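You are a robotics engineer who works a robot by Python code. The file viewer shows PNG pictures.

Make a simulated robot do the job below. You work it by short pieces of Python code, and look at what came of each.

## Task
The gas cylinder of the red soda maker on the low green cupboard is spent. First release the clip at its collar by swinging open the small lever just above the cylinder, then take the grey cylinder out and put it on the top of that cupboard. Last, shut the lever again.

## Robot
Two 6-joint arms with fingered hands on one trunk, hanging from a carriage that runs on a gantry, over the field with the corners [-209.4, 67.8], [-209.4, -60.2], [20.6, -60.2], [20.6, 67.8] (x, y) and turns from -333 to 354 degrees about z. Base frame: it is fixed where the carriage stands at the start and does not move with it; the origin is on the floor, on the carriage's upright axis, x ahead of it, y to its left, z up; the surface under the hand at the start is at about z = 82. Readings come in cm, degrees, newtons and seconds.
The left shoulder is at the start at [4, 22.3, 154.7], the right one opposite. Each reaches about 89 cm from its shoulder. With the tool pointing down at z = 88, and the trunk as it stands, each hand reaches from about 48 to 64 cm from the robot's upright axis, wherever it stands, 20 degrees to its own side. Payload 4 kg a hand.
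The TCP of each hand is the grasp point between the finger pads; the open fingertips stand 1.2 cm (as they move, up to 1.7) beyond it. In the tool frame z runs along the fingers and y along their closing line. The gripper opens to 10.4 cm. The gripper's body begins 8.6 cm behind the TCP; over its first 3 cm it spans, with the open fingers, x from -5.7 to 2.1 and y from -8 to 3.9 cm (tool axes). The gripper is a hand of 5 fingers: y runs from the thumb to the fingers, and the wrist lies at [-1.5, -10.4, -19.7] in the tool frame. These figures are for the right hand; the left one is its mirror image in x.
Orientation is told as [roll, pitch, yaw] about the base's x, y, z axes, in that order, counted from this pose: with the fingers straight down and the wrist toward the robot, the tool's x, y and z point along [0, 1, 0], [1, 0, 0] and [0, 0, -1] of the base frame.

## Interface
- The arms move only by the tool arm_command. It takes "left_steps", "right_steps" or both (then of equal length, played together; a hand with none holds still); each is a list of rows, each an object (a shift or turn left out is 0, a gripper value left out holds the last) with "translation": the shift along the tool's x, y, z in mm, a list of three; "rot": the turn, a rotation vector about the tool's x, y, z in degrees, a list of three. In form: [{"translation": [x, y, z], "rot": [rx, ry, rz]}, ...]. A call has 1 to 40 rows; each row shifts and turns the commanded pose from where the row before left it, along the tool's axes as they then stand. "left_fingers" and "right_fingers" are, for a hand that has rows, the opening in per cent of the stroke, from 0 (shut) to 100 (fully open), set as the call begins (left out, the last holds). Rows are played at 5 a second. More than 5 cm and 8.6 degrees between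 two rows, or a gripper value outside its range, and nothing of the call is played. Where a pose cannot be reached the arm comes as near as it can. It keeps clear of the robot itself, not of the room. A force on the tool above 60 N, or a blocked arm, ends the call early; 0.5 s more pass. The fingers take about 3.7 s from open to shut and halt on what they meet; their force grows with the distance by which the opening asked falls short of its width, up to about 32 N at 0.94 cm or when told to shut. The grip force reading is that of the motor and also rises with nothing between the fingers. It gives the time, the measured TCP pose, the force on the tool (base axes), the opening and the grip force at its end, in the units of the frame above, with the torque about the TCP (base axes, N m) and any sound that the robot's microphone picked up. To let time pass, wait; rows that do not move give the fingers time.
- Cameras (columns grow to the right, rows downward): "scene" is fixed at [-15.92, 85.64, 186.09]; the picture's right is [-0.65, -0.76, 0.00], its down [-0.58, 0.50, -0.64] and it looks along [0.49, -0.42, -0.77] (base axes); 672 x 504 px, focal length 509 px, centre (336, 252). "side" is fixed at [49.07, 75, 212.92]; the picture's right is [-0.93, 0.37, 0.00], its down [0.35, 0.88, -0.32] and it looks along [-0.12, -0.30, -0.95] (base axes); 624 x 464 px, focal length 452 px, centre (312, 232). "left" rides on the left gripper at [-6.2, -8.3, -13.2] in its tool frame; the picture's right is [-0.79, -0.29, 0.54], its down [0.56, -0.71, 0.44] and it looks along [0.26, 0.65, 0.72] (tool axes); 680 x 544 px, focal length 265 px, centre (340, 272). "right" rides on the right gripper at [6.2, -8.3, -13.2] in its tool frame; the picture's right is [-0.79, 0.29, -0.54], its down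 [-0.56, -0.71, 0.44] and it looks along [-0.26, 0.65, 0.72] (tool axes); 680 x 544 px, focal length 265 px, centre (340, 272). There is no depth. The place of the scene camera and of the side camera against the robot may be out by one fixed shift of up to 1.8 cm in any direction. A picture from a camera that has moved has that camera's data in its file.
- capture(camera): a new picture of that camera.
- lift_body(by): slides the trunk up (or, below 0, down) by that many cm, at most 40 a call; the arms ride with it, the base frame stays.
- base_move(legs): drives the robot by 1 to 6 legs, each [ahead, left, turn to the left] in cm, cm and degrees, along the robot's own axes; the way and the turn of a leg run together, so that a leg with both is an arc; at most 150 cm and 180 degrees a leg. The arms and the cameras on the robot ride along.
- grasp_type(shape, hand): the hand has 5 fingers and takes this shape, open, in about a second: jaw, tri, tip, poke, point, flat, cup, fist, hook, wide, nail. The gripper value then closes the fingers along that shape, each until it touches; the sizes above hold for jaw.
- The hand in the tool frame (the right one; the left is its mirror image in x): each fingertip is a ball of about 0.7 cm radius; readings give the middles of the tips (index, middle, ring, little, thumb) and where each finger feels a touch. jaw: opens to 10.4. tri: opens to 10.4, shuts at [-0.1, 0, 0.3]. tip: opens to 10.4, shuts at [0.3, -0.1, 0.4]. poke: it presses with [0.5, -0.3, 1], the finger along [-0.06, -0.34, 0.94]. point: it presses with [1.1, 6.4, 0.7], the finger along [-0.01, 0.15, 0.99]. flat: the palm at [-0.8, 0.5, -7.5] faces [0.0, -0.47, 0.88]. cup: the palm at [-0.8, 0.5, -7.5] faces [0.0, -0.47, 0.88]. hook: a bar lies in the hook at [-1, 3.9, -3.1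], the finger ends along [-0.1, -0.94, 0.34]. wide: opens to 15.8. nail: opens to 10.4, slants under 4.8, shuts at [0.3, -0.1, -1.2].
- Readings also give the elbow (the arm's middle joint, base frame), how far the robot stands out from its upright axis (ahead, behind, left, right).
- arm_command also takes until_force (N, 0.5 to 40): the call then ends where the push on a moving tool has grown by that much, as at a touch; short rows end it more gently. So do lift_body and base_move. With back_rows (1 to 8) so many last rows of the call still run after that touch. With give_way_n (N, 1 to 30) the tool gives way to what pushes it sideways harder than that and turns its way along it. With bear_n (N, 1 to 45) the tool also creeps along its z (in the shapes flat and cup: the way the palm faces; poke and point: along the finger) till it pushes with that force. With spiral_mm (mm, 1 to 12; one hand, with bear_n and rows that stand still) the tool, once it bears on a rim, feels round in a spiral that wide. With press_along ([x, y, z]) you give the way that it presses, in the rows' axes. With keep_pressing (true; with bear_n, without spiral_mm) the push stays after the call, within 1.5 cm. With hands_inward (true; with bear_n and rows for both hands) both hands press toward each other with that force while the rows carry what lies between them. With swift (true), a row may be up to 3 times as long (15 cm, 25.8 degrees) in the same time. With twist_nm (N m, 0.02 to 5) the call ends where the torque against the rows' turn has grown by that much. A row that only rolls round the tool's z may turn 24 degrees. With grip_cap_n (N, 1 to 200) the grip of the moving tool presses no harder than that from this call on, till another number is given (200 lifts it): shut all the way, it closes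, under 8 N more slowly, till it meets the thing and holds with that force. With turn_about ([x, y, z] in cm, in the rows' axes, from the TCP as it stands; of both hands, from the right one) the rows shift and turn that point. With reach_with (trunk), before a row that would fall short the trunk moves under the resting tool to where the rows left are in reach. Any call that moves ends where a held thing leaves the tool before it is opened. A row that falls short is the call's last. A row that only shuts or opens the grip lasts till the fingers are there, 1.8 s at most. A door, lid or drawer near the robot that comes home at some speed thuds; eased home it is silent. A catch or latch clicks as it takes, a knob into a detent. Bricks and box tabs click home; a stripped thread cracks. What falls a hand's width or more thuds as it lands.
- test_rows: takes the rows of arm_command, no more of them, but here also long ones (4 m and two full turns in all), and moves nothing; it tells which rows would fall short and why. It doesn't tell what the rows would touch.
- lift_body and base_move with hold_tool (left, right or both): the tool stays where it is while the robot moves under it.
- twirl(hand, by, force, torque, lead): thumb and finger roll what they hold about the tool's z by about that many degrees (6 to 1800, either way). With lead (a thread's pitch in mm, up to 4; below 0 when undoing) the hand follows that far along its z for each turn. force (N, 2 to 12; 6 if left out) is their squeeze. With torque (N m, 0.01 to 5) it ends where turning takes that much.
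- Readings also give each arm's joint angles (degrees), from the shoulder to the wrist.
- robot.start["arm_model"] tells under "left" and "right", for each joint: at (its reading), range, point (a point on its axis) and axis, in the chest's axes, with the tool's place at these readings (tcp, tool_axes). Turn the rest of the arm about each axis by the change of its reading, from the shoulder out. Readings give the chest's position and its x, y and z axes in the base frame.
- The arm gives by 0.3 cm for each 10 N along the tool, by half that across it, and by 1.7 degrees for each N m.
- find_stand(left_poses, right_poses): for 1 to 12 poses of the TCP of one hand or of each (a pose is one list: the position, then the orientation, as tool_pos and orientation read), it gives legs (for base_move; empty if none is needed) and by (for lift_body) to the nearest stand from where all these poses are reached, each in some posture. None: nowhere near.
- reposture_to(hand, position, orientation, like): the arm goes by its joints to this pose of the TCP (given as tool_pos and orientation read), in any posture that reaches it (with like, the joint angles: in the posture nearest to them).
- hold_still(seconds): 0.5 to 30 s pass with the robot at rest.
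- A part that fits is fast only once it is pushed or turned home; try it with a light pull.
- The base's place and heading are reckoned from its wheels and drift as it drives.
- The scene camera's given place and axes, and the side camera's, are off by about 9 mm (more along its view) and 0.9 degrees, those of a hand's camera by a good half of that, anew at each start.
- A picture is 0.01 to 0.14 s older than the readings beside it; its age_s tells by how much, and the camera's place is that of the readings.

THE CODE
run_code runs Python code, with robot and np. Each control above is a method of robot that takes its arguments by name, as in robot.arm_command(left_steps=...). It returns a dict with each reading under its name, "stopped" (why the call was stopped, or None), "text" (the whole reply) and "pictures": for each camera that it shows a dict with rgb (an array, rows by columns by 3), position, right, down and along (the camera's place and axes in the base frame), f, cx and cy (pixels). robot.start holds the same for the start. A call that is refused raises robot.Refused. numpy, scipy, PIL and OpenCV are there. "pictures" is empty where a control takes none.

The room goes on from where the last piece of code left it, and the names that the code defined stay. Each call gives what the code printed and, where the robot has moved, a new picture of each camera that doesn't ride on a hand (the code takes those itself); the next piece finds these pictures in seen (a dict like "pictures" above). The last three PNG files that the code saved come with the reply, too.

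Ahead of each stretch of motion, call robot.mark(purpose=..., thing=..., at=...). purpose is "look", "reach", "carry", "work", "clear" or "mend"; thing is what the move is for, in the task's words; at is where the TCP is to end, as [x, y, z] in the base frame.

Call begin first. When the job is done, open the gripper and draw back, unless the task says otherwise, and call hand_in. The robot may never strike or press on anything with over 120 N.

Request:
begin()

```text
The code runs in /workdir/runs/start0.
clock: 0.0
left_tool_pos: [25.87, 36.88, 98.15]
left_orientation: [0.0, 0.0, -0.1]
left_force: [-0.2, -0.2, 0.6]
left_wrist_torque: [0.01, 0.03, 0.0]
left_finger_gap: 10.35
left_gripper_force: 0.0
left_shape: jaw
left_fingertips: [[-1.13, 5.86, 0.34], [1.01, 5.93, 0.38], [3.1, 5.92, 0.02], [5.51, 5.55, -1.82], [0.09, -5.9, 0.14]]
left_joint angles: [-41.0, 24.4, 0.0, 114.5, 8.3, -35.7, 17.2]
left_elbow: [-14.14, 36.42, 128.91]
right_tool_pos: [60.17, 9.28, 98.07]
right_orientation: [0.0, 0.0, 0.0]
right_force: [0.3, 0.2, -0.1]
right_wrist_torque: [-0.04, 0.02, -0.02]
right_finger_gap: 10.4
right_gripper_force: 0.1
right_shape: jaw
right_fingertips: [[1.14, 5.85, 0.25], [-1.0, 5.93, 0.46], [-3.04, 5.97, -0.03], [-5.59, 5.58, -1.77], [-0.03, -5.86, 0.23]]
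right_joint angles: [53.2, -23.5, 0.0, 4.5, 132.3, 31.1, -129.8]
right_elbow: [31.2, -8.79, 138.1]
trunk travel left (down, up): [-80.0, 0.0]
robot x, y, heading: [-0.19, -0.06, -0.0]
stands out: [67.7, 21.5, 43.3, 29.6]
chest position: [-0.03, 0.06, 154.79]
chest axes: [[1.0, 0.0, 0.0], [0.0, 1.0, 0.0], [0.0, 0.0, 1.0]]
at 0 s; pictures: scene, side
```

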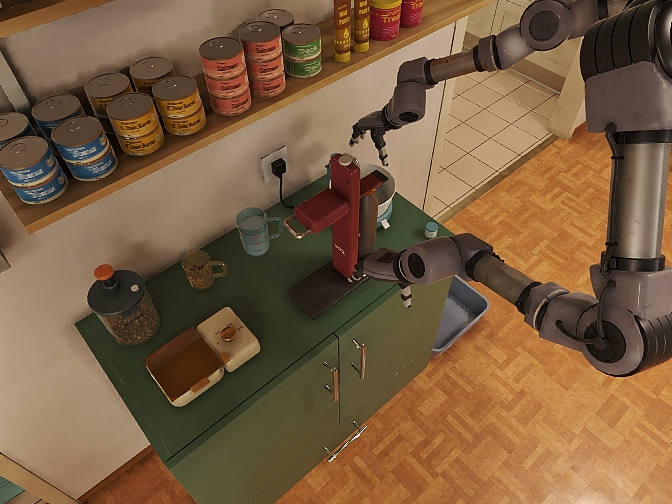

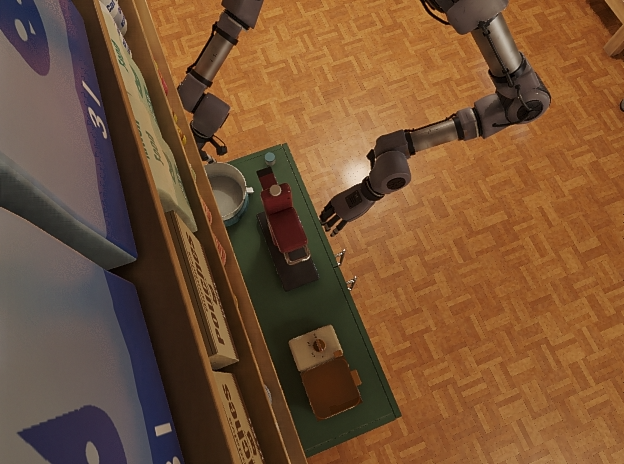

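```python
from PIL import Image
import json
print({k:v for k,v in robot.start.items() if k not in('pictures','text')})
P={}
for c in ['scene','side','left','right']:
    r=robot.capture(camera=c)
    P[c]=r['pictures'][c]
    print(c,{k:v for k,v in P[c].items() if k!='rgb'})
def crop(p,box,s,name):
    im=Image.fromarray(np.asarray(p['rgb']).astype('uint8')).crop(box)
    im=im.resize((im.width*s,im.height*s),Image.BICUBIC); im.save(name)
crop(P['scene'],(270,100,450,330),5,'a.png')
Image.fromarray(P['left']['rgb']).save('l.png')
Image.fromarray(P['right']['rgb']).save('r.png')
```

```text
{'stopped': None, 'clock': 0.0, 'left_tool_pos': [25.87, 36.88, 98.15], 'left_orientation': [0.0, 0.0, -0.1], 'left_force': [-0.2, -0.2, 0.6], 'left_wrist_torque': [0.01, 0.03, 0.0], 'left_finger_gap': 10.35, 'left_gripper_force': 0.0, 'left_shape': 'jaw', 'left_fingertips': [[-1.13, 5.86, 0.34], [1.01, 5.93, 0.38], [3.1, 5.92, 0.02], [5.51, 5.55, -1.82], [0.09, -5.9, 0.14]], 'left_joint angles': [-41.0, 24.4, 0.0, 114.5, 8.3, -35.7, 17.2], 'left_elbow': [-14.14, 36.42, 128.91], 'right_tool_pos': [60.17, 9.28, 98.07], 'right_orientation': [0.0, 0.0, 0.0], 'right_force': [0.3, 0.2, -0.1], 'right_wrist_torque': [-0.04, 0.02, -0.02], 'right_finger_gap': 10.4, 'right_gripper_force': 0.1, 'right_shape': 'jaw', 'right_fingertips': [[1.14, 5.85, 0.25], [-1.0, 5.93, 0.46], [-3.04, 5.97, -0.03], [-5.59, 5.58, -1.77], [-0.03, -5.86, 0.23]], 'right_joint angles': [53.2, -23.5, 0.0, 4.5, 132.3, 31.1, -129.8], 'right_elbow': [31.2, -8.79, 138.1], 'trunk travel left (down, up)': [-80.0, 0.0], 'robot x, y, heading': [-0.19, -0.06, -0.0], 'stands out': [67.7, 21.5, 43.3, 29.6], 'chest position': [-0.03, 0.06, 154.79], 'chest axes': [[1.0, 0.0, 0.0], [0.0, 1.0, 0.0], [0.0, 0.0, 1.0]], 'arm_model': {'left':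 {'at': [-41.04, 24.43, 0.0, 114.53, 8.34, -35.71, 17.19], 'range': [[-66.0, 170.0], [-23.0, 147.0], [0.0, 0.0], [2.0, 144.0], [-164.0, 164.0], [-115.0, 115.0], [-172.0, 172.0]], 'point': [[4.0, 15.23, 0.0], [4.0, 22.3, 0.0], [-2.17, 26.57, -7.09], [-14.29, 36.53, -25.62], [-5.75, 35.97, -31.42], [15.34, 38.34, -36.86], [18.66, 38.35, -41.25]], 'axis': [[0.0, -1.0, 0.0], [0.7543, 0.0, -0.6566], [0.0, 0.0, 0.0], [-0.2715, -0.9105, -0.3119], [-0.9344, 0.1717, 0.3122], [-0.2352, -0.9554, -0.1785], [-0.6024, -0.0008, 0.7982]], 'slides': [False, False, False, False, False, False, False], 'tcp': [25.8, 36.86, -56.58], 'tool_axes': [[-0.0008, 1.0, 0.0005], [1.0, 0.0008, 0.0007], [0.0007, 0.0005, -1.0]]}, 'right': {'at': [53.23, -23.46, 0.0, 4.5, 132.29, 31.12, -129.82], 'range': [[-66.0, 170.0], [-23.0, 147.0], [0.0, 0.0], [2.0, 144.0], [-164.0, 164.0], [-115.0, 115.0], [-172.0, 172.0]], 'point': [[4.0, -15.24, 0.0], [4.0, -22.3, 0.0], [11.59, -18.19, -5.67], [31.1, -8.6, -16.47], [37.17, -4.58, -23.81], [49.71, 7.76, -36.88], [53.02, 7.76, -41.27]], 'axis': [[0.0, -1.0, 0.0], [-0.5986, 0.0, -0.8011], [0.0, 0.0, 0.0], [0.3189, -0.9173, -0.2383], [0.7795, 0.3969, -0.4846], [-0.6134, 0.6404, -0.4622], [0.6018, -0.0001, -0.7987]], 'slides': [False, False, False, False, False, False, False], 'tcp': [60.15, 9.26, -56.6], 'tool_axes': [[0.0001, 1.0, -0.0001], [1.0, -0.0001, -0.0001], [-0.0001, -0.0001, -1.0]]}}}
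scene {'position': array([-15.92,  85.64, 186.09]), 'right': array([-0.6521, -0.7581,  0.    ]), 'down': array([-0.5817,  0.5004, -0.6413]), 'along': array([ 0.4862, -0.4182, -0.7673]), 'f': 508.9, 'cx': 336.0, 'cy': 252.0, 'age_s': 0.108}
side {'position': array([ 49.07,  75.  , 212.92]), 'right': array([-0.9291,  0.3697,  0.    ]), 'down': array([ 0.3499,  0.8794, -0.3227]), 'along': array([-0.1193, -0.2998, -0.9465]), 'f': 451.6, 'cx': 312.0, 'cy': 232.0, 'age_s': 0.11}
left {'position': array([ 17.55,  30.6 , 111.37]), 'right': array([-0.2857, -0.7887, -0.5443]), 'down': array([-0.7064,  0.5571, -0.4366]), 'along': array([ 0.6475,  0.2599, -0.7163]), 'f': 265.2, 'cx': 340.0, 'cy': 272.0, 'age_s': 0.118}
right {'position': array([ 52.  ,  15.23, 111.12]), 'right': array([ 0.288 , -0.7884,  0.5435]), 'down': array([-0.7049, -0.5587, -0.437 ]), 'along': array([ 0.6483, -0.2572, -0.7166]), 'f': 265.2, 'cx': 340.0, 'cy': 272.0, 'age_s': 0.118}
at 0 s; pictures: a.png, l.png, r.png
```

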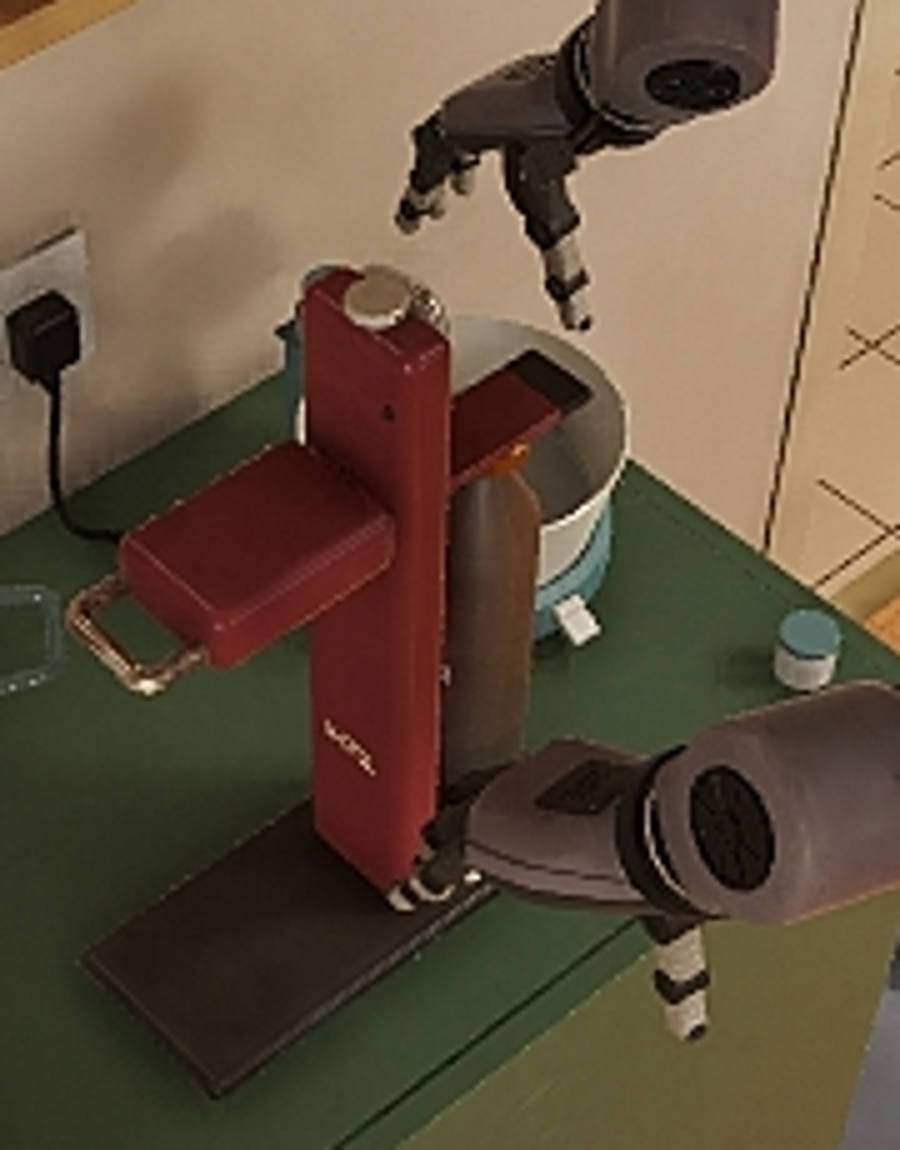

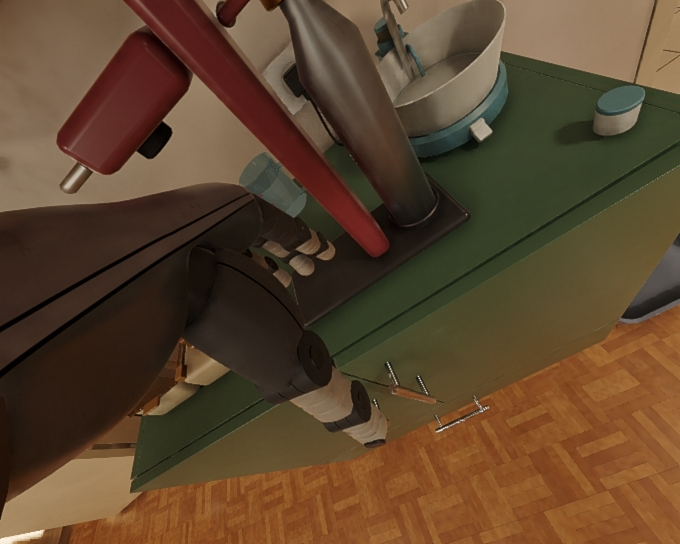

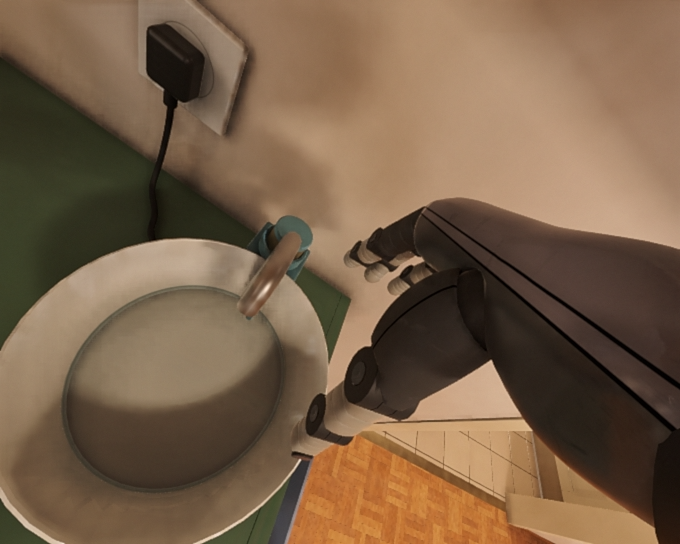

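```python
crop(P['side'],(220,130,350,300),7,'a.png')
crop(P['left'],(180,0,500,280),3,'b.png')
crop(P['scene'],(320,140,410,230),10,'c.png')
```

```text
at 0 s; pictures: a.png, b.png, c.png
```

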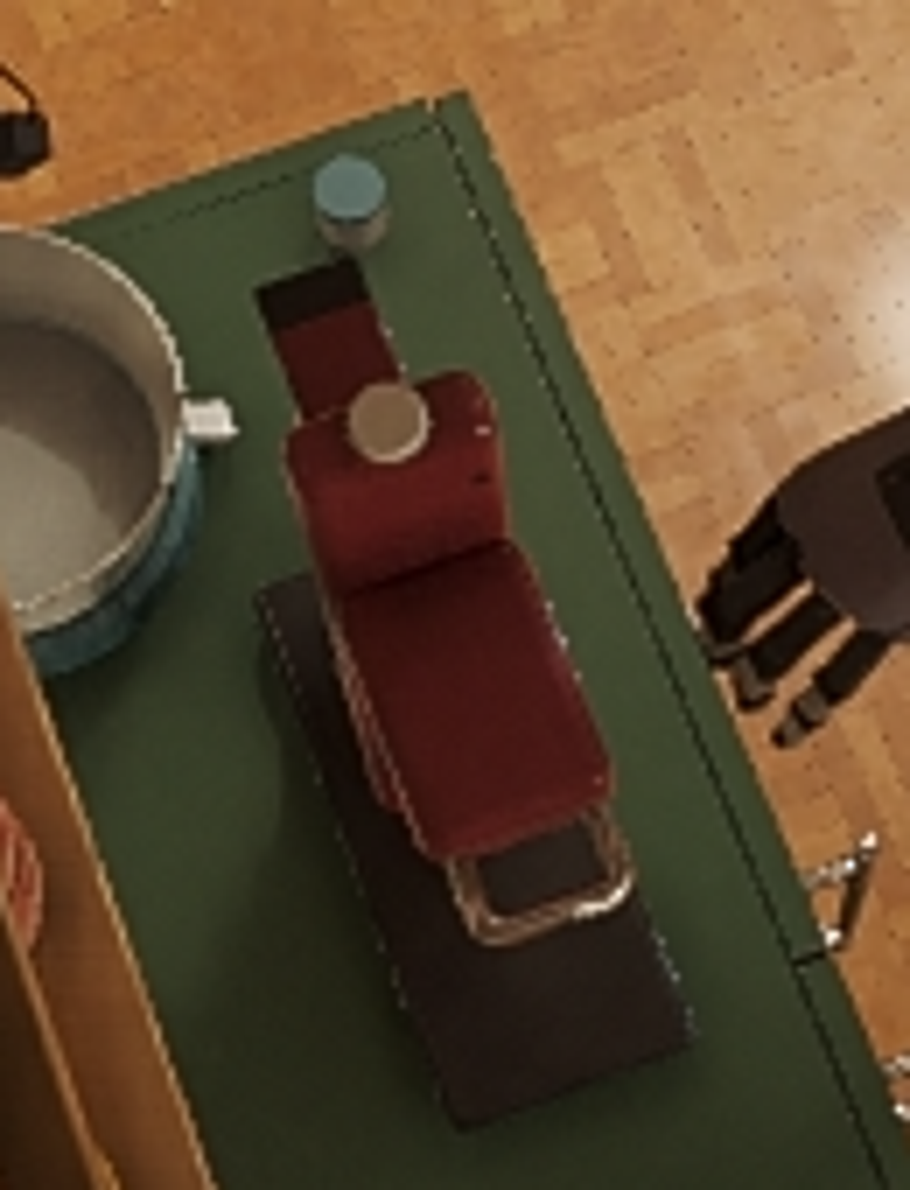

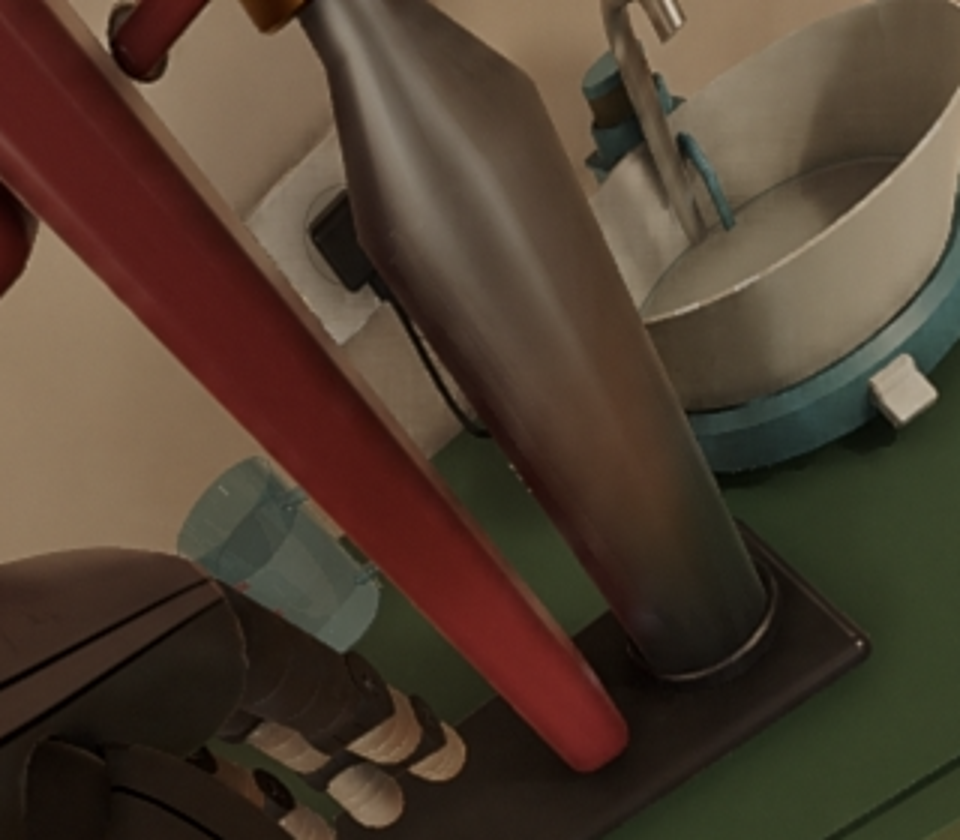

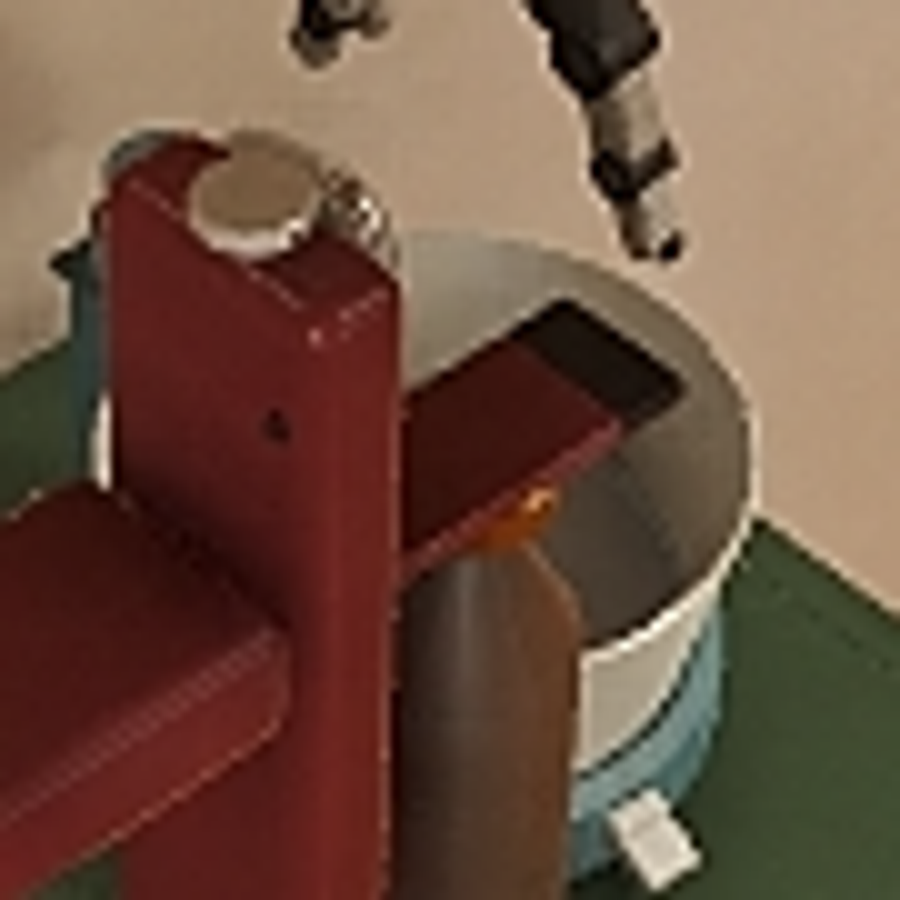

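```python
def ray(p,u,v):
    d=p['along']+p['right']*(u-p['cx'])/p['f']+p['down']*(v-p['cy'])/p['f']
    return np.array(p['position'],float),d/np.linalg.norm(d)
def tri(*obs):
    A=np.zeros((3,3));b=np.zeros(3);R=[ray(*o) for o in obs]
    for o,d in R:
        M=np.eye(3)-np.outer(d,d);A+=M;b+=M@o
    x=np.linalg.solve(A,b)
    return x.round(1),[round(float(np.linalg.norm(np.cross(x-o,d))),2) for o,d in R]
def onz(p,u,v,z):
    o,d=ray(p,u,v);return (o+d*(z-o[2])/d[2]).round(1)
def proj(p,x):
    d=np.array(x,float)-p['position'];w=d@p['along']
    return np.array([p['cx']+p['f']*(d@p['right'])/w,p['cy']+p['f']*(d@p['down'])/w])
S,D,L,Rr=P['scene'],P['side'],P['left'],P['right']
sc=lambda x,y:(S,320+x/10,140+y/10)
sa=lambda x,y:(S,270+x/5,100+y/5)
da=lambda x,y:(D,220+x/7,130+y/7)
lb=lambda x,y:(L,180+x/3,y/3)
print('lever tip +x',tri(sc(565,297),da(254,290)))
print('lever tip -x',tri(sc(688,383),da(356,257)))
print('red end +x',tri(sc(515,342),da(272,334)))
print('red end -x',tri(sc(620,417),da(372,300)))
print('button',tri(sc(255,185),da(389,420)))
print('base front -x',tri(sa(217,1094),da(695,1040)))
print('base front +x',tri(sa(82,962),da(460,1130)))
print('jar top',tri(sa(809,635),da(349,186),(L,620,99)))
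print('white tab',tri(sa(578,620),da(210,418),lb(903,388)))
print('corner',tri((S,168,470),(D,401,416)))
print('corner2',tri((S,168,470),(D,401,416),(L,131,491)))
print('col foot',tri(sa(398,895),lb(590,770)))
print('left thumb',tri(sa(692,1030),(L,377,440)))
for z in (80,82,84):
    print(z,'base back -x',onz(*lb(866,648),z),'back +x',onz(*da(258,592),z),'ring',onz(*lb(720,670),z),onz(*lb(630,650),z),onz(*lb(775,590),z))
print('R thumb',proj(S,[60.17-5.86,9.28,98.07-.23]),sc(660,245)[1:])
print('L thumb',proj(S,[25.87-5.9,36.88,98.0]),sa(690,1025)[1:],proj(L,[25.87-5.9,36.88+.09,98.0]))
for f in robot.start['left_fingertips']:
    x=np.array([25.87+f[1],36.88+f[0],98.15-f[2]]);print(x,(proj(D,x)-[220,130])*7,(proj(L,x)-[180,0])*3,(proj(S,x)-[270,100])*5)
```

```text
lever tip +x (array([ 43.3,  23. , 111.8]), [0.06, 0.06])
lever tip -x (array([ 39.4,  23.1, 111.8]), [0.13, 0.13])
red end +x (array([ 43.2,  24.6, 111.4]), [0.12, 0.12])
red end -x (array([ 39.5,  25. , 112. ]), [0.08, 0.08])
button (array([ 41.4,  34.1, 122. ]), [0.13, 0.13])
base front -x (array([36.2, 48.2, 85.1]), [0.33, 0.33])
base front +x (array([46.5, 48.1, 84.7]), [0.22, 0.22])
jar top (array([36.4,  7.9, 87.8]), [0.35, 0.3, 0.65])
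white tab (array([45.7, 15.5, 86.8]), [0.29, 0.1, 0.38])
corner (array([29.5, 90.7, 81.5]), [0.36, 0.36])
corner2 (array([29.8, 90.6, 82.2]), [0.67, 0.37, 0.69])
col foot (array([38.5, 34.5, 86.6]), [0.04, 0.04])
left thumb (array([19.1, 36.3, 98.9]), [0.36, 0.36])
80 base back -x [40.8 22.1 80. ] back +x [46.3 21.1 80. ] ring [44.6 27.5 80. ] [49.5 30.4 80. ] [46.9 23.1 80. ]
82 base back -x [39.3 22.7 82. ] back +x [46.4 21.9 82. ] ring [42.9 27.7 82. ] [47.5 30.4 82. ] [45.  23.5 82. ]
84 base back -x [37.8 23.2 84. ] back +x [46.4 22.7 84. ] ring [41.2 27.9 84. ] [45.4 30.4 84. ] [43.1 24.  84. ]
R thumb [381.99152581 166.53807745] (386.0, 164.5)
L thumb [401.45638366 306.13426854] (408.0, 305.0) [372.36156552 431.05607159]
[31.73 35.75 97.81] [685.18911851 625.49486907] [451.20375799 767.73680428] [483.64719067 849.49231439]
[31.8  37.89 97.77] [704.18332459 674.71243625] [387.77775303 813.43811414] [446.53998053 874.37776753]
[31.79 39.98 98.13] [725.05705959 719.21279198] [319.69735915 851.63840509] [411.19428102 894.60496009]
[31.42 42.39 99.97] [759.56711883 756.47236612] [202.22460001 884.79739857] [375.51858857 903.59562824]
[19.97 36.97 98.01] [975.8085987  546.67265957] [ 576.80053823 1293.16386577] [ 655.77529251 1031.72024153]
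at 0 s; pictures: none, as the robot has not moved
```

```python
crop(P['side'],(100,0,420,464),3,'a.png')
crop(P['scene'],(0,0,500,504),2,'b.png')
crop(P['left'],(0,0,680,544),2,'c.png')
```

```text
at 0 s; pictures: a.png, b.png, c.png
```

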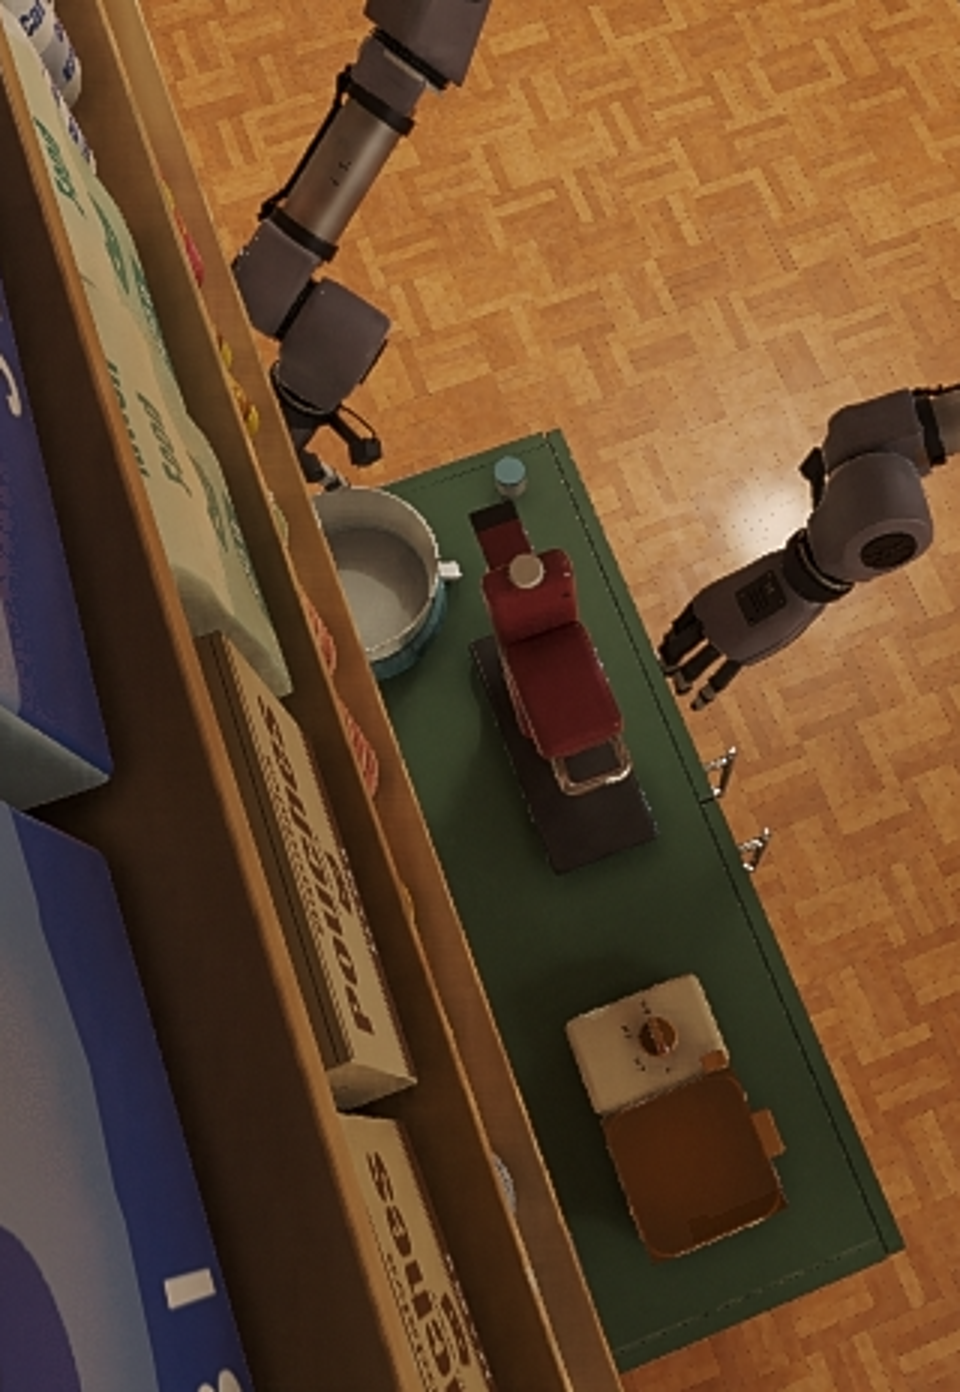

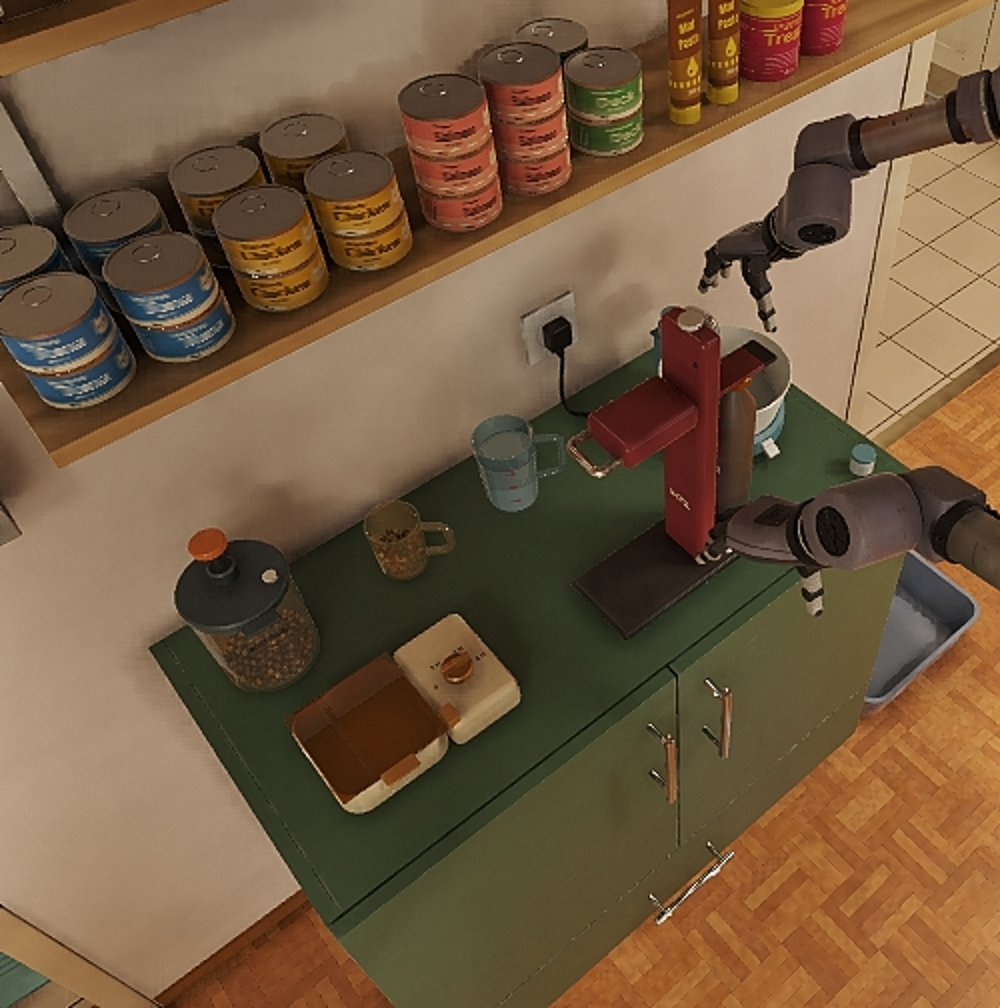

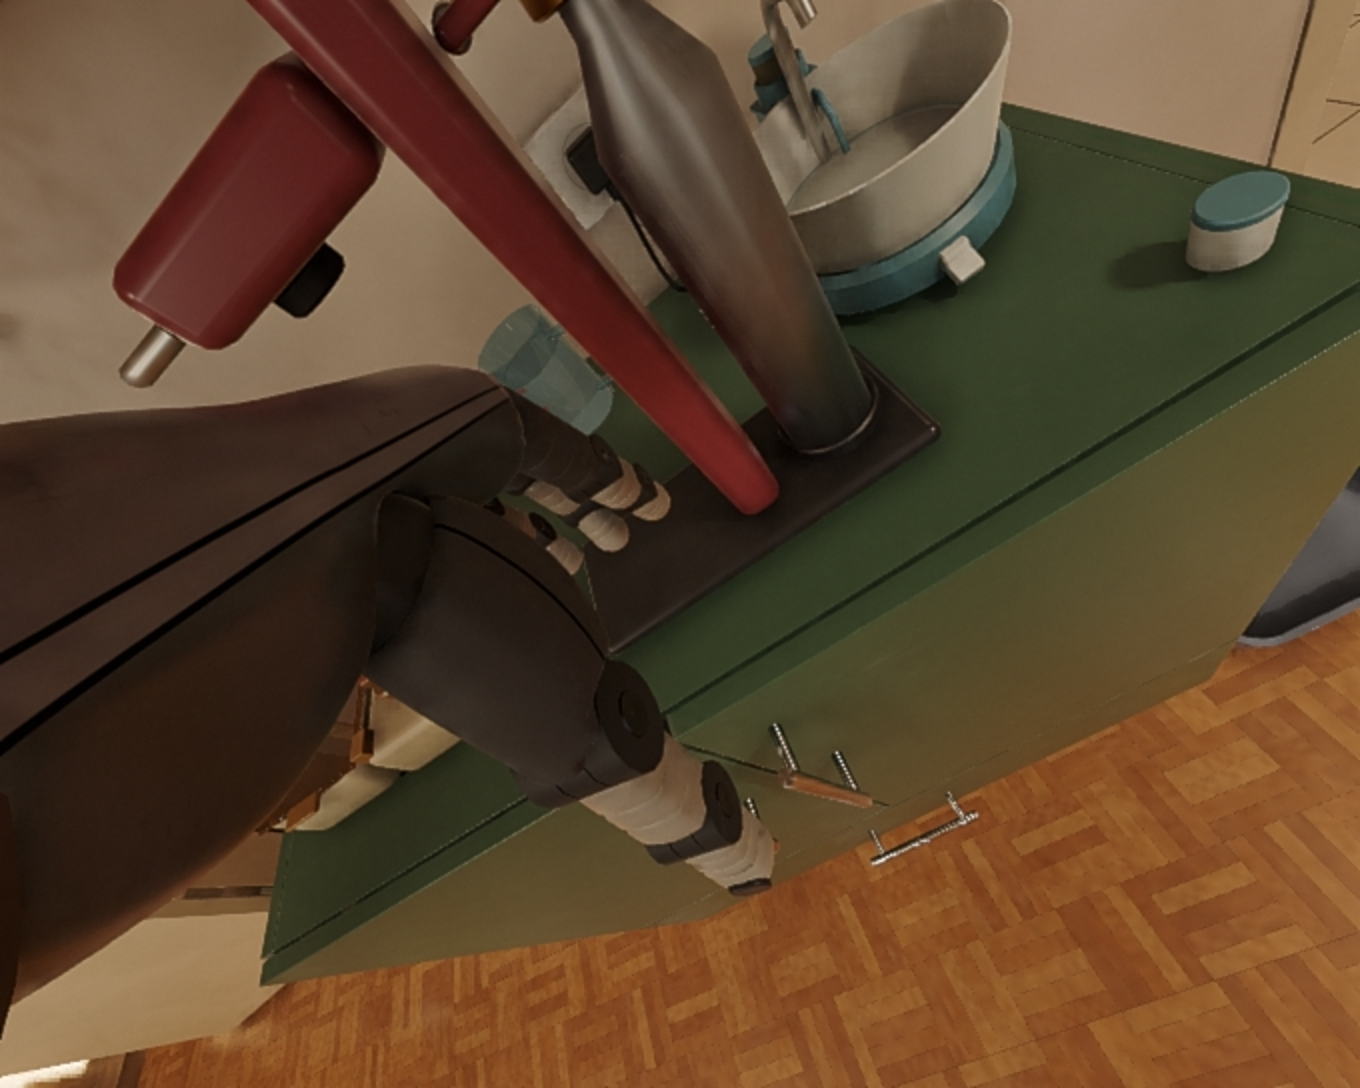

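```python
from scipy.spatial.transform import Rotation as Rot
from PIL import ImageDraw
R0=np.array([[0,1,0],[1,0,0],[0,0,-1.]]).T
def ori2R(o): return Rot.from_euler('xyz',o,degrees=True).as_matrix()@R0
def R2ori(R): return Rot.from_matrix(R@R0.T).as_euler('xyz',degrees=True)
def pose(r,h): return np.array(r[h+'_tool_pos']),ori2R(r[h+'_orientation'])
def tips(r,h):
    p,R=pose(r,h);return np.array([p+R@np.array(f) for f in r[h+'_fingertips']])
def ov(p,box,s,name=None,pts=(),rad=0.7,lines=(),gain=1):
    a=np.asarray(p['rgb']).astype(float)
    if gain!=1: a=255*(a/255)**(1/gain)
    im=Image.fromarray(a.astype('uint8')).crop(box)
    im=im.resize((int(im.width*s),int(im.height*s)),Image.BICUBIC);d=ImageDraw.Draw(im)
    for x in pts:
        u=(proj(p,x)-box[:2])*s;w=(np.array(x)-p['position'])@p['along'];rr=rad*p['f']/w*s
        if w>0: d.ellipse([u[0]-rr,u[1]-rr,u[0]+rr,u[1]+rr],outline=(0,255,0));d.point(tuple(u),fill=(0,255,0))
    for l in lines:
        d.line([tuple((proj(p,x)-box[:2])*s) for x in l],fill=(0,255,255))
    if name: im.save(name)
    return im
st=robot.start
ov(L,(250,200,410,460),4,'a.png',tips(st,'left'),gain=1.4)
ov(Rr,(270,220,430,480),4,'b.png',tips(st,'right'),gain=1.4)
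im=Image.new('RGB',(1260,1000))
im.paste(ov(S,(340,250,430,320),7,None,tips(st,'left'),gain=1.4),(0,0))
im.paste(ov(S,(335,110,425,180),7,None,tips(st,'right'),gain=1.4),(630,0))
im.paste(ov(D,(300,180,390,250),7,None,tips(st,'left'),gain=1.4),(0,500))
im.paste(ov(D,(170,120,260,190),7,None,list(tips(st,'right'))+[Rr['position']],gain=1.4),(630,500))
im.save('c.png')
```

```text
at 0 s; pictures: a.png, b.png, c.png
```

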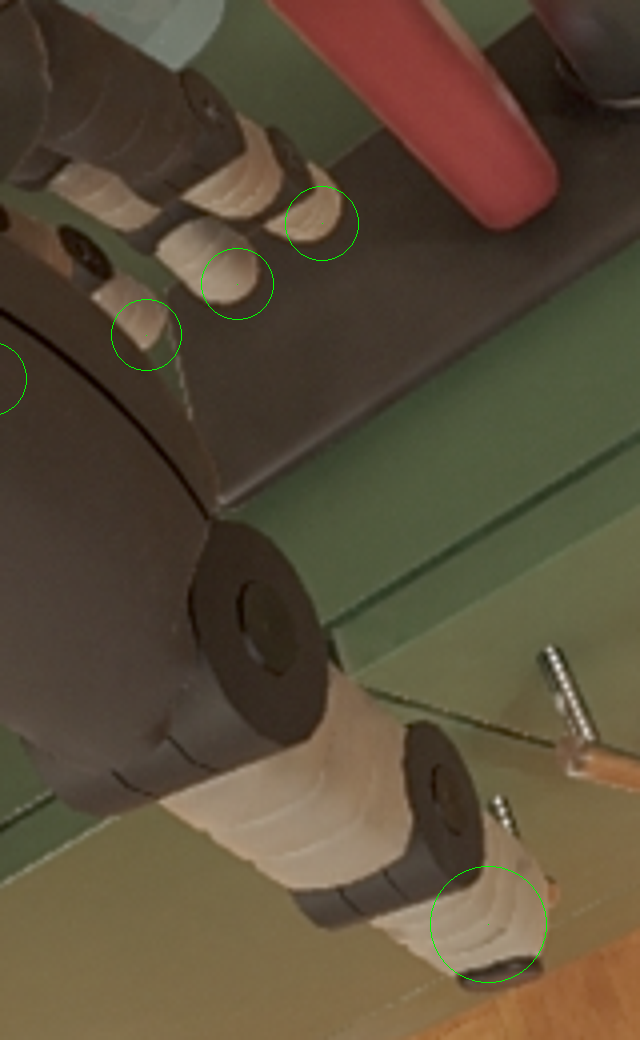

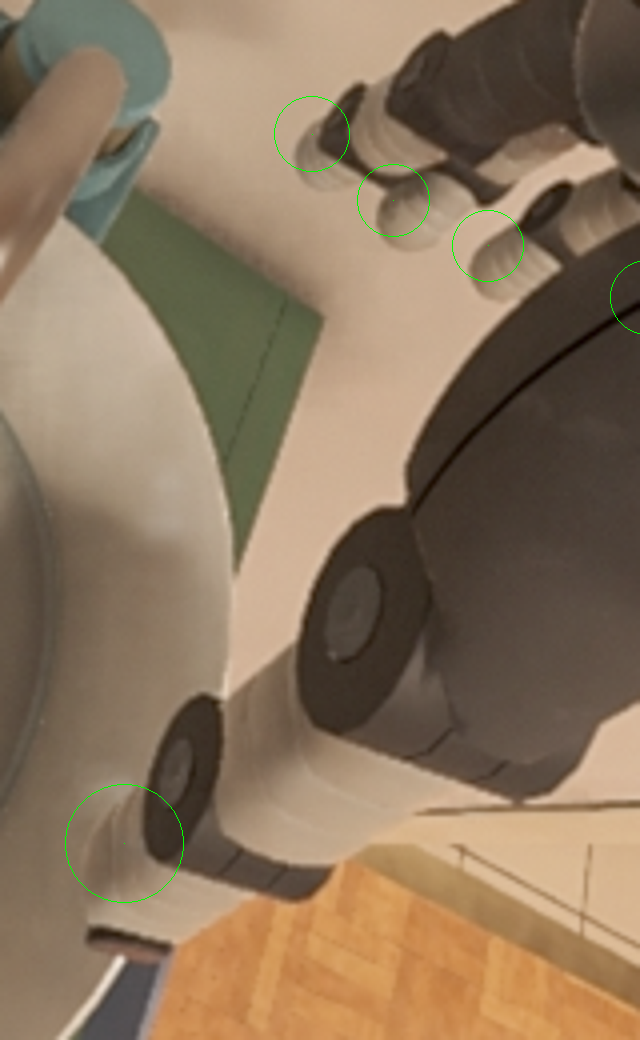

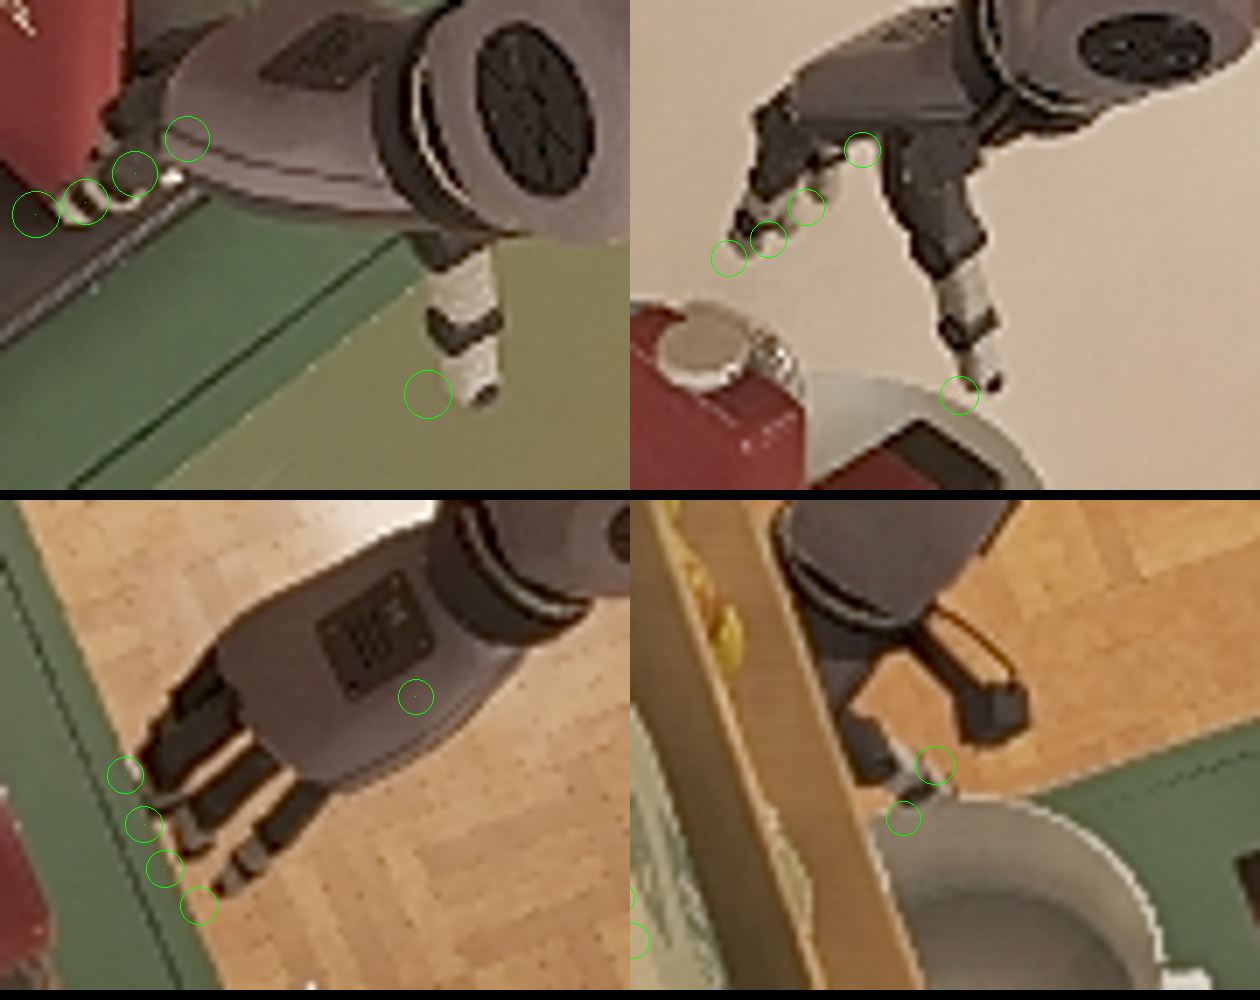

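```python
from scipy.optimize import least_squares
for c in P: P[c]['cam']=c
cams=['scene','side','left','right']
COR={c:np.zeros(6) for c in cams}
def fix(p,cor=None):
    c=(cor or COR)[p['cam']]
    M=np.array([p['right'],p['down'],p['along']]).T
    M2=M@Rot.from_rotvec(c[:3],degrees=True).as_matrix()
    q=dict(p);q['position']=np.array(p['position'])+M@c[3:];q['right'],q['down'],q['along']=M2.T
    return q
tl,tr=tips(st,'left'),tips(st,'right')
la=lambda x,y:(L,250+x/4,200+y/4); ra=lambda x,y:(Rr,270+x/4,220+y/4)
known=[(tl[0],la(304,205),1),(tl[1],la(222,268),1),(tl[2],la(131,316),1.5),(tl[4],la(494,925),2),
(tr[0],ra(333,153),1),(tr[1],ra(413,215),1),(tr[2],ra(506,266),1),(tr[4],ra(142,888),3),
(tl[4],(S,340+474/7,250+384/7),.7),(tl[3],(S,340+82/7,250+204/7),.7),
(tr[4],(S,335+(980-630)/7,110+374/7),.7),(tr[0],(S,335+(748-630)/7,110+240/7),1),
(tl[3],(D,300+232/7,180+(880-500)/7),.7),(tl[2],(D,300+196/7,180+(842-500)/7),1),
(tr[4],(D,170+(938-630)/7,120+(790-500)/7),1.5)]
lc=lambda x,y:(L,x/2,y/2); s2=lambda x,y:(S,x/2,y/2); d3=lambda x,y:(D,100+x/3,y/3)
feat={'tip+':[sc(565,297),da(254,290)],'tip-':[sc(688,383),da(356,257)],'button':[sc(255,185),da(389,420)],
'bf-':[sa(217,1090),da(693,1036),la(221,503)],'bf+':[sa(82,960),da(460,1126)],
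'jar':[sa(809,635),da(349,186),lc(1241,197)],'tab':[sa(578,616),da(210,416),lb(905,385)],
'cornL':[s2(338,940),d3(903,1250),lc(261,984)],'gap':[s2(669,665),d3(702,803),la(328,630)],
'cornFar':[ra(323,318)],'cornR':[d3(561,430)],'cornLB':[s2(150,648)],
'handle':[s2(727,690),d3(735,750),la(572,753)],
'plug':[s2(557,332),(Rr,173,58)],'redend-':[sc(620,417),da(372,300)],
'sockBR':[s2(578,343),(Rr,222,135)],}
onplane={'cornL':82,'gap':82,'cornFar':82,'cornR':82,'cornLB':82}
def BA(verbose=True):
    names=list(feat)
    X0=[tri(*feat[n])[0] if len(feat[n])>1 else onz(*feat[n][0],82) for n in names]
    def res(v):
        cor={c:v[6*i:6*i+6] for i,c in enumerate(cams)};r=[];cache={}
        def F(p):
            if id(p) not in cache: cache[id(p)]=fix(p,cor)
            return cache[id(p)]
        for c in cams: r+=list(cor[c]/(np.array([.6,.6,.6,1,1,1.3]) if c in('scene','side') else np.array([.4,.4,.4,.35,.35,.45])))
        for x,(p,u,w),s in known: r+=list((proj(F(p),x)-[u,w])/s)
        zt=v[24]; r.append((zt-82)/.7)
        for i,n in enumerate(names):
            x=v[25+3*i:28+3*i]
            for p,u,w in feat[n]: r+=list((proj(F(p),x)-[u,w])/1.)
            if n in onplane: r.append((x[2]-zt)/.1)
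        return np.array(r)
    s=least_squares(res,np.r_[np.zeros(24),82,np.ravel(X0)],loss='soft_l1')
    for i,c in enumerate(cams): COR[c]=s.x[6*i:6*i+6]
    X={n:s.x[25+3*i:28+3*i] for i,n in enumerate(names)}
    if verbose:
        for c in cams: print(c,COR[c].round(2))
        print('top',s.x[24],'cost',s.cost)
        for n in names: print(n,X[n].round(2),[round(float(np.linalg.norm(proj(fix(p),X[n])-[u,w])),1) for p,u,w in feat[n]])
    return X
X=BA()
Sf,Df,Lf,Rf=[fix(P[c]) for c in cams]
def onx(p,u,v,x):
    o,d=ray(p,u,v);return (o+d*(x-o[0])/d[0]).round(2)
def ony(p,u,v,y):
    o,d=ray(p,u,v);return (o+d*(y-o[1])/d[1]).round(2)
# shelf edge
def plane(p,a,b):
    o,d1=ray(p,*a);_,d2=ray(p,*b);n=np.cross(d1,d2);return n,n@o
n1,c1=plane(Sf,(27,227),(475,3));n2,c2=plane(Df,(100+125/3,0),(100+622/3,1385/3))
for y in(0,80):print('shelf',np.linalg.solve([n1,n2,[0,1,0]],[c1,c2,y]))
for z in (83,83.5,84):print(z,onz(Lf,180+866/3,648/3,z),onz(Df,220+258/7,130+592/7,z),onz(Lf,180+590/3,770/3,z))
```

```text
scene [-0.39  0.07  0.84 -1.34 -0.43  0.35]
side [-0.4  -0.55 -0.32 -0.09  0.12  0.27]
left [-0.09  0.14  0.41  0.17  0.29  0.52]
right [ 0.05 -0.18 -0.16 -0.27 -0.32  0.24]
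top 81.77105908503678 cost 11.979129792051614
tip+ [ 44.71  22.79 109.99] [0.0, 0.0]
tip- [ 40.85  22.86 110.04] [0.2, 0.3]
button [ 42.66  34.11 120.83] [0.2, 0.3]
bf- [37.72 48.41 83.55] [0.3, 0.2, 0.1]
bf+ [48.04 48.47 83.37] [0.0, 0.0]
jar [37.96  6.82 84.96] [0.4, 0.2, 0.1]
tab [47.43 14.84 84.27] [0.5, 0.1, 0.2]
cornL [30.77 91.38 81.75] [0.5, 0.6, 0.2]
gap [32.32 46.71 81.79] [0.6, 0.4, 0.3]
cornFar [75.4   2.01 81.77] [0.0]
cornR [30.83  2.53 81.77] [0.0]
cornLB [75.33 91.38 81.77] [0.0]
handle [26.63 42.04 77.94] [1.1, 0.6, 0.2]
plug [73.57 29.87 96.37] [0.6, 0.2]
redend- [ 40.92  24.84 110.24] [0.0, 0.0]
sockBR [75.28 25.64 91.76] [2.0, 0.4]
shelf [ 55.93625098   0.         129.88568128]
shelf [ 55.00233958  80.         129.97825785]
83 [38.  23.3 83. ] [48.1 23.  83. ] [41. 35. 83.]
83.5 [37.6 23.4 83.5] [48.1 23.2 83.5] [40.6 34.9 83.5]
84 [37.2 23.5 84. ] [48.1 23.4 84. ] [40.1 34.9 84. ]
at 0 s; pictures: none, as the robot has not moved
```

```python
XC=42.85
lbf=lambda x,y:(Lf,180+x/3,y/3)
for n,(x,y) in dict(hinge=(137,42),collarL=(268,32),neckL=(300,15),shL=(355,225),shR=(528,72),botL=(632,640),botR=(768,595)).items():
    print(n,onx(*lbf(x,y),XC),onx(*lbf(x,y),XC-2))
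# tangent planes
for a,b in [((368,260),(615,612)),((535,85),(760,575))]:
    n,c=plane(Lf,lbf(*a)[1:],lbf(*b)[1:]);k=np.linalg.norm(n);n/=k;c/=k;print(n,c,[(c-n[0]*XC-n[2]*z)/n[1] for z in (85,102)])
for a,b in [((541,515),(524,750))]:
    n,c=plane(Sf,sa(*a)[1:],sa(*b)[1:]);k=np.linalg.norm(n);n/=k;c/=k;print(n,c,[n@[XC,28.2,z]-c for z in (88,102)])
print('col top',[onz(Sf,*sc(*q)[1:],120) for q in [(108,185),(318,342),(398,285),(185,135)]])
print('col top',[onz(Df,*da(*q)[1:],120) for q in [(283,430),(480,365),(495,425),(295,490)]])
# fountain rim
for z in (89,90,91,92):
    pts=[onz(Rf,u,v,z) for u,v in [(0,347),(60,275),(170,238),(245,247),(318,320),(325,400),(270,497),(200,540)]]+[onz(Lf,u/2,v/2,z) for u,v in [(790,213),(900,163),(985,75),(1010,15),(900,20)]]+[onz(Df,*da(*q)[1:],z) for q in [(20,228),(130,285),(185,400),(150,540),(30,608)]]
    pts=np.array(pts)[:,:2]
    s=least_squares(lambda v:np.linalg.norm(pts-v[:2],axis=1)-v[2],[57,15,9]);print(z,s.x,s.cost)
print('spout',tri((Rf,248,308),lbf(672,25)), 'filter',tri((Rf,293,233),lbf(603,72)))
def circ(c,r,n=40): return [np.array(c)+[r*np.cos(t),r*np.sin(t),0] for t in np.linspace(0,2*np.pi,n)]
ov(Lf,(180,0,500,280),3,'b.png',lines=[circ([XC,28.2,z],2.75) for z in (83.5,102)],gain=1.7)
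ov(Lf,(360,160,480,270),8,'c.png',gain=2)
```

```text
hinge [ 42.85  31.63 109.69] [ 40.85  31.56 109.77]
collarL [ 42.85  29.23 108.16] [ 40.85  29.35 108.36]
neckL [ 42.85  28.46 107.94] [ 40.85  28.65 108.16]
shL [ 42.85  30.03 104.31] [ 40.85  30.08 104.82]
shR [ 42.85  24.6  103.97] [ 40.85  25.09 104.51]
botL [42.85 30.24 86.2 ] [40.85 30.28 88.15]
botR [42.85 24.54 83.5 ] [40.85 25.03 85.66]
[ 0.01818779  0.99981382 -0.00644369] 30.365244724778208 [np.float64(30.139222753870857), np.float64(30.248785848113474)]
[ 0.23694917  0.97151265 -0.00427339] 33.5919063558232 [np.float64(24.499806905836778), np.float64(24.57458468902193)]
[ 0.73532224  0.67770508 -0.004126  ] 46.9560817228747 [np.float64(3.300671339753869), np.float64(3.2429072932752874)]
col top [array([ 45.3,  35.6, 120. ]), array([ 39.2,  35.6, 120. ]), array([ 39.3,  33.3, 120. ]), array([ 45.5,  33.4, 120. ])]
col top [array([ 45.9,  32.9, 120. ]), array([ 39.3,  33.1, 120. ]), array([ 39.5,  35.2, 120. ]), array([ 46.2,  35. , 120. ])]
89 [59.3625987  13.66496536 10.04932519] 27.09212606391814
90 [58.58028352 14.11662721  9.62513835] 12.123255487204734
91 [57.7186769  14.55471057  9.22196931] 3.1666743873037797
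92 [56.83919639 15.02949667  8.87767994] 0.3497444088811608
spout (array([58.8, 14.8, 97.2]), [0.11, 0.11]) filter (array([67.5, 15.1, 94.9]), [0.28, 0.28])
at 0 s; pictures: b.png, c.png
```

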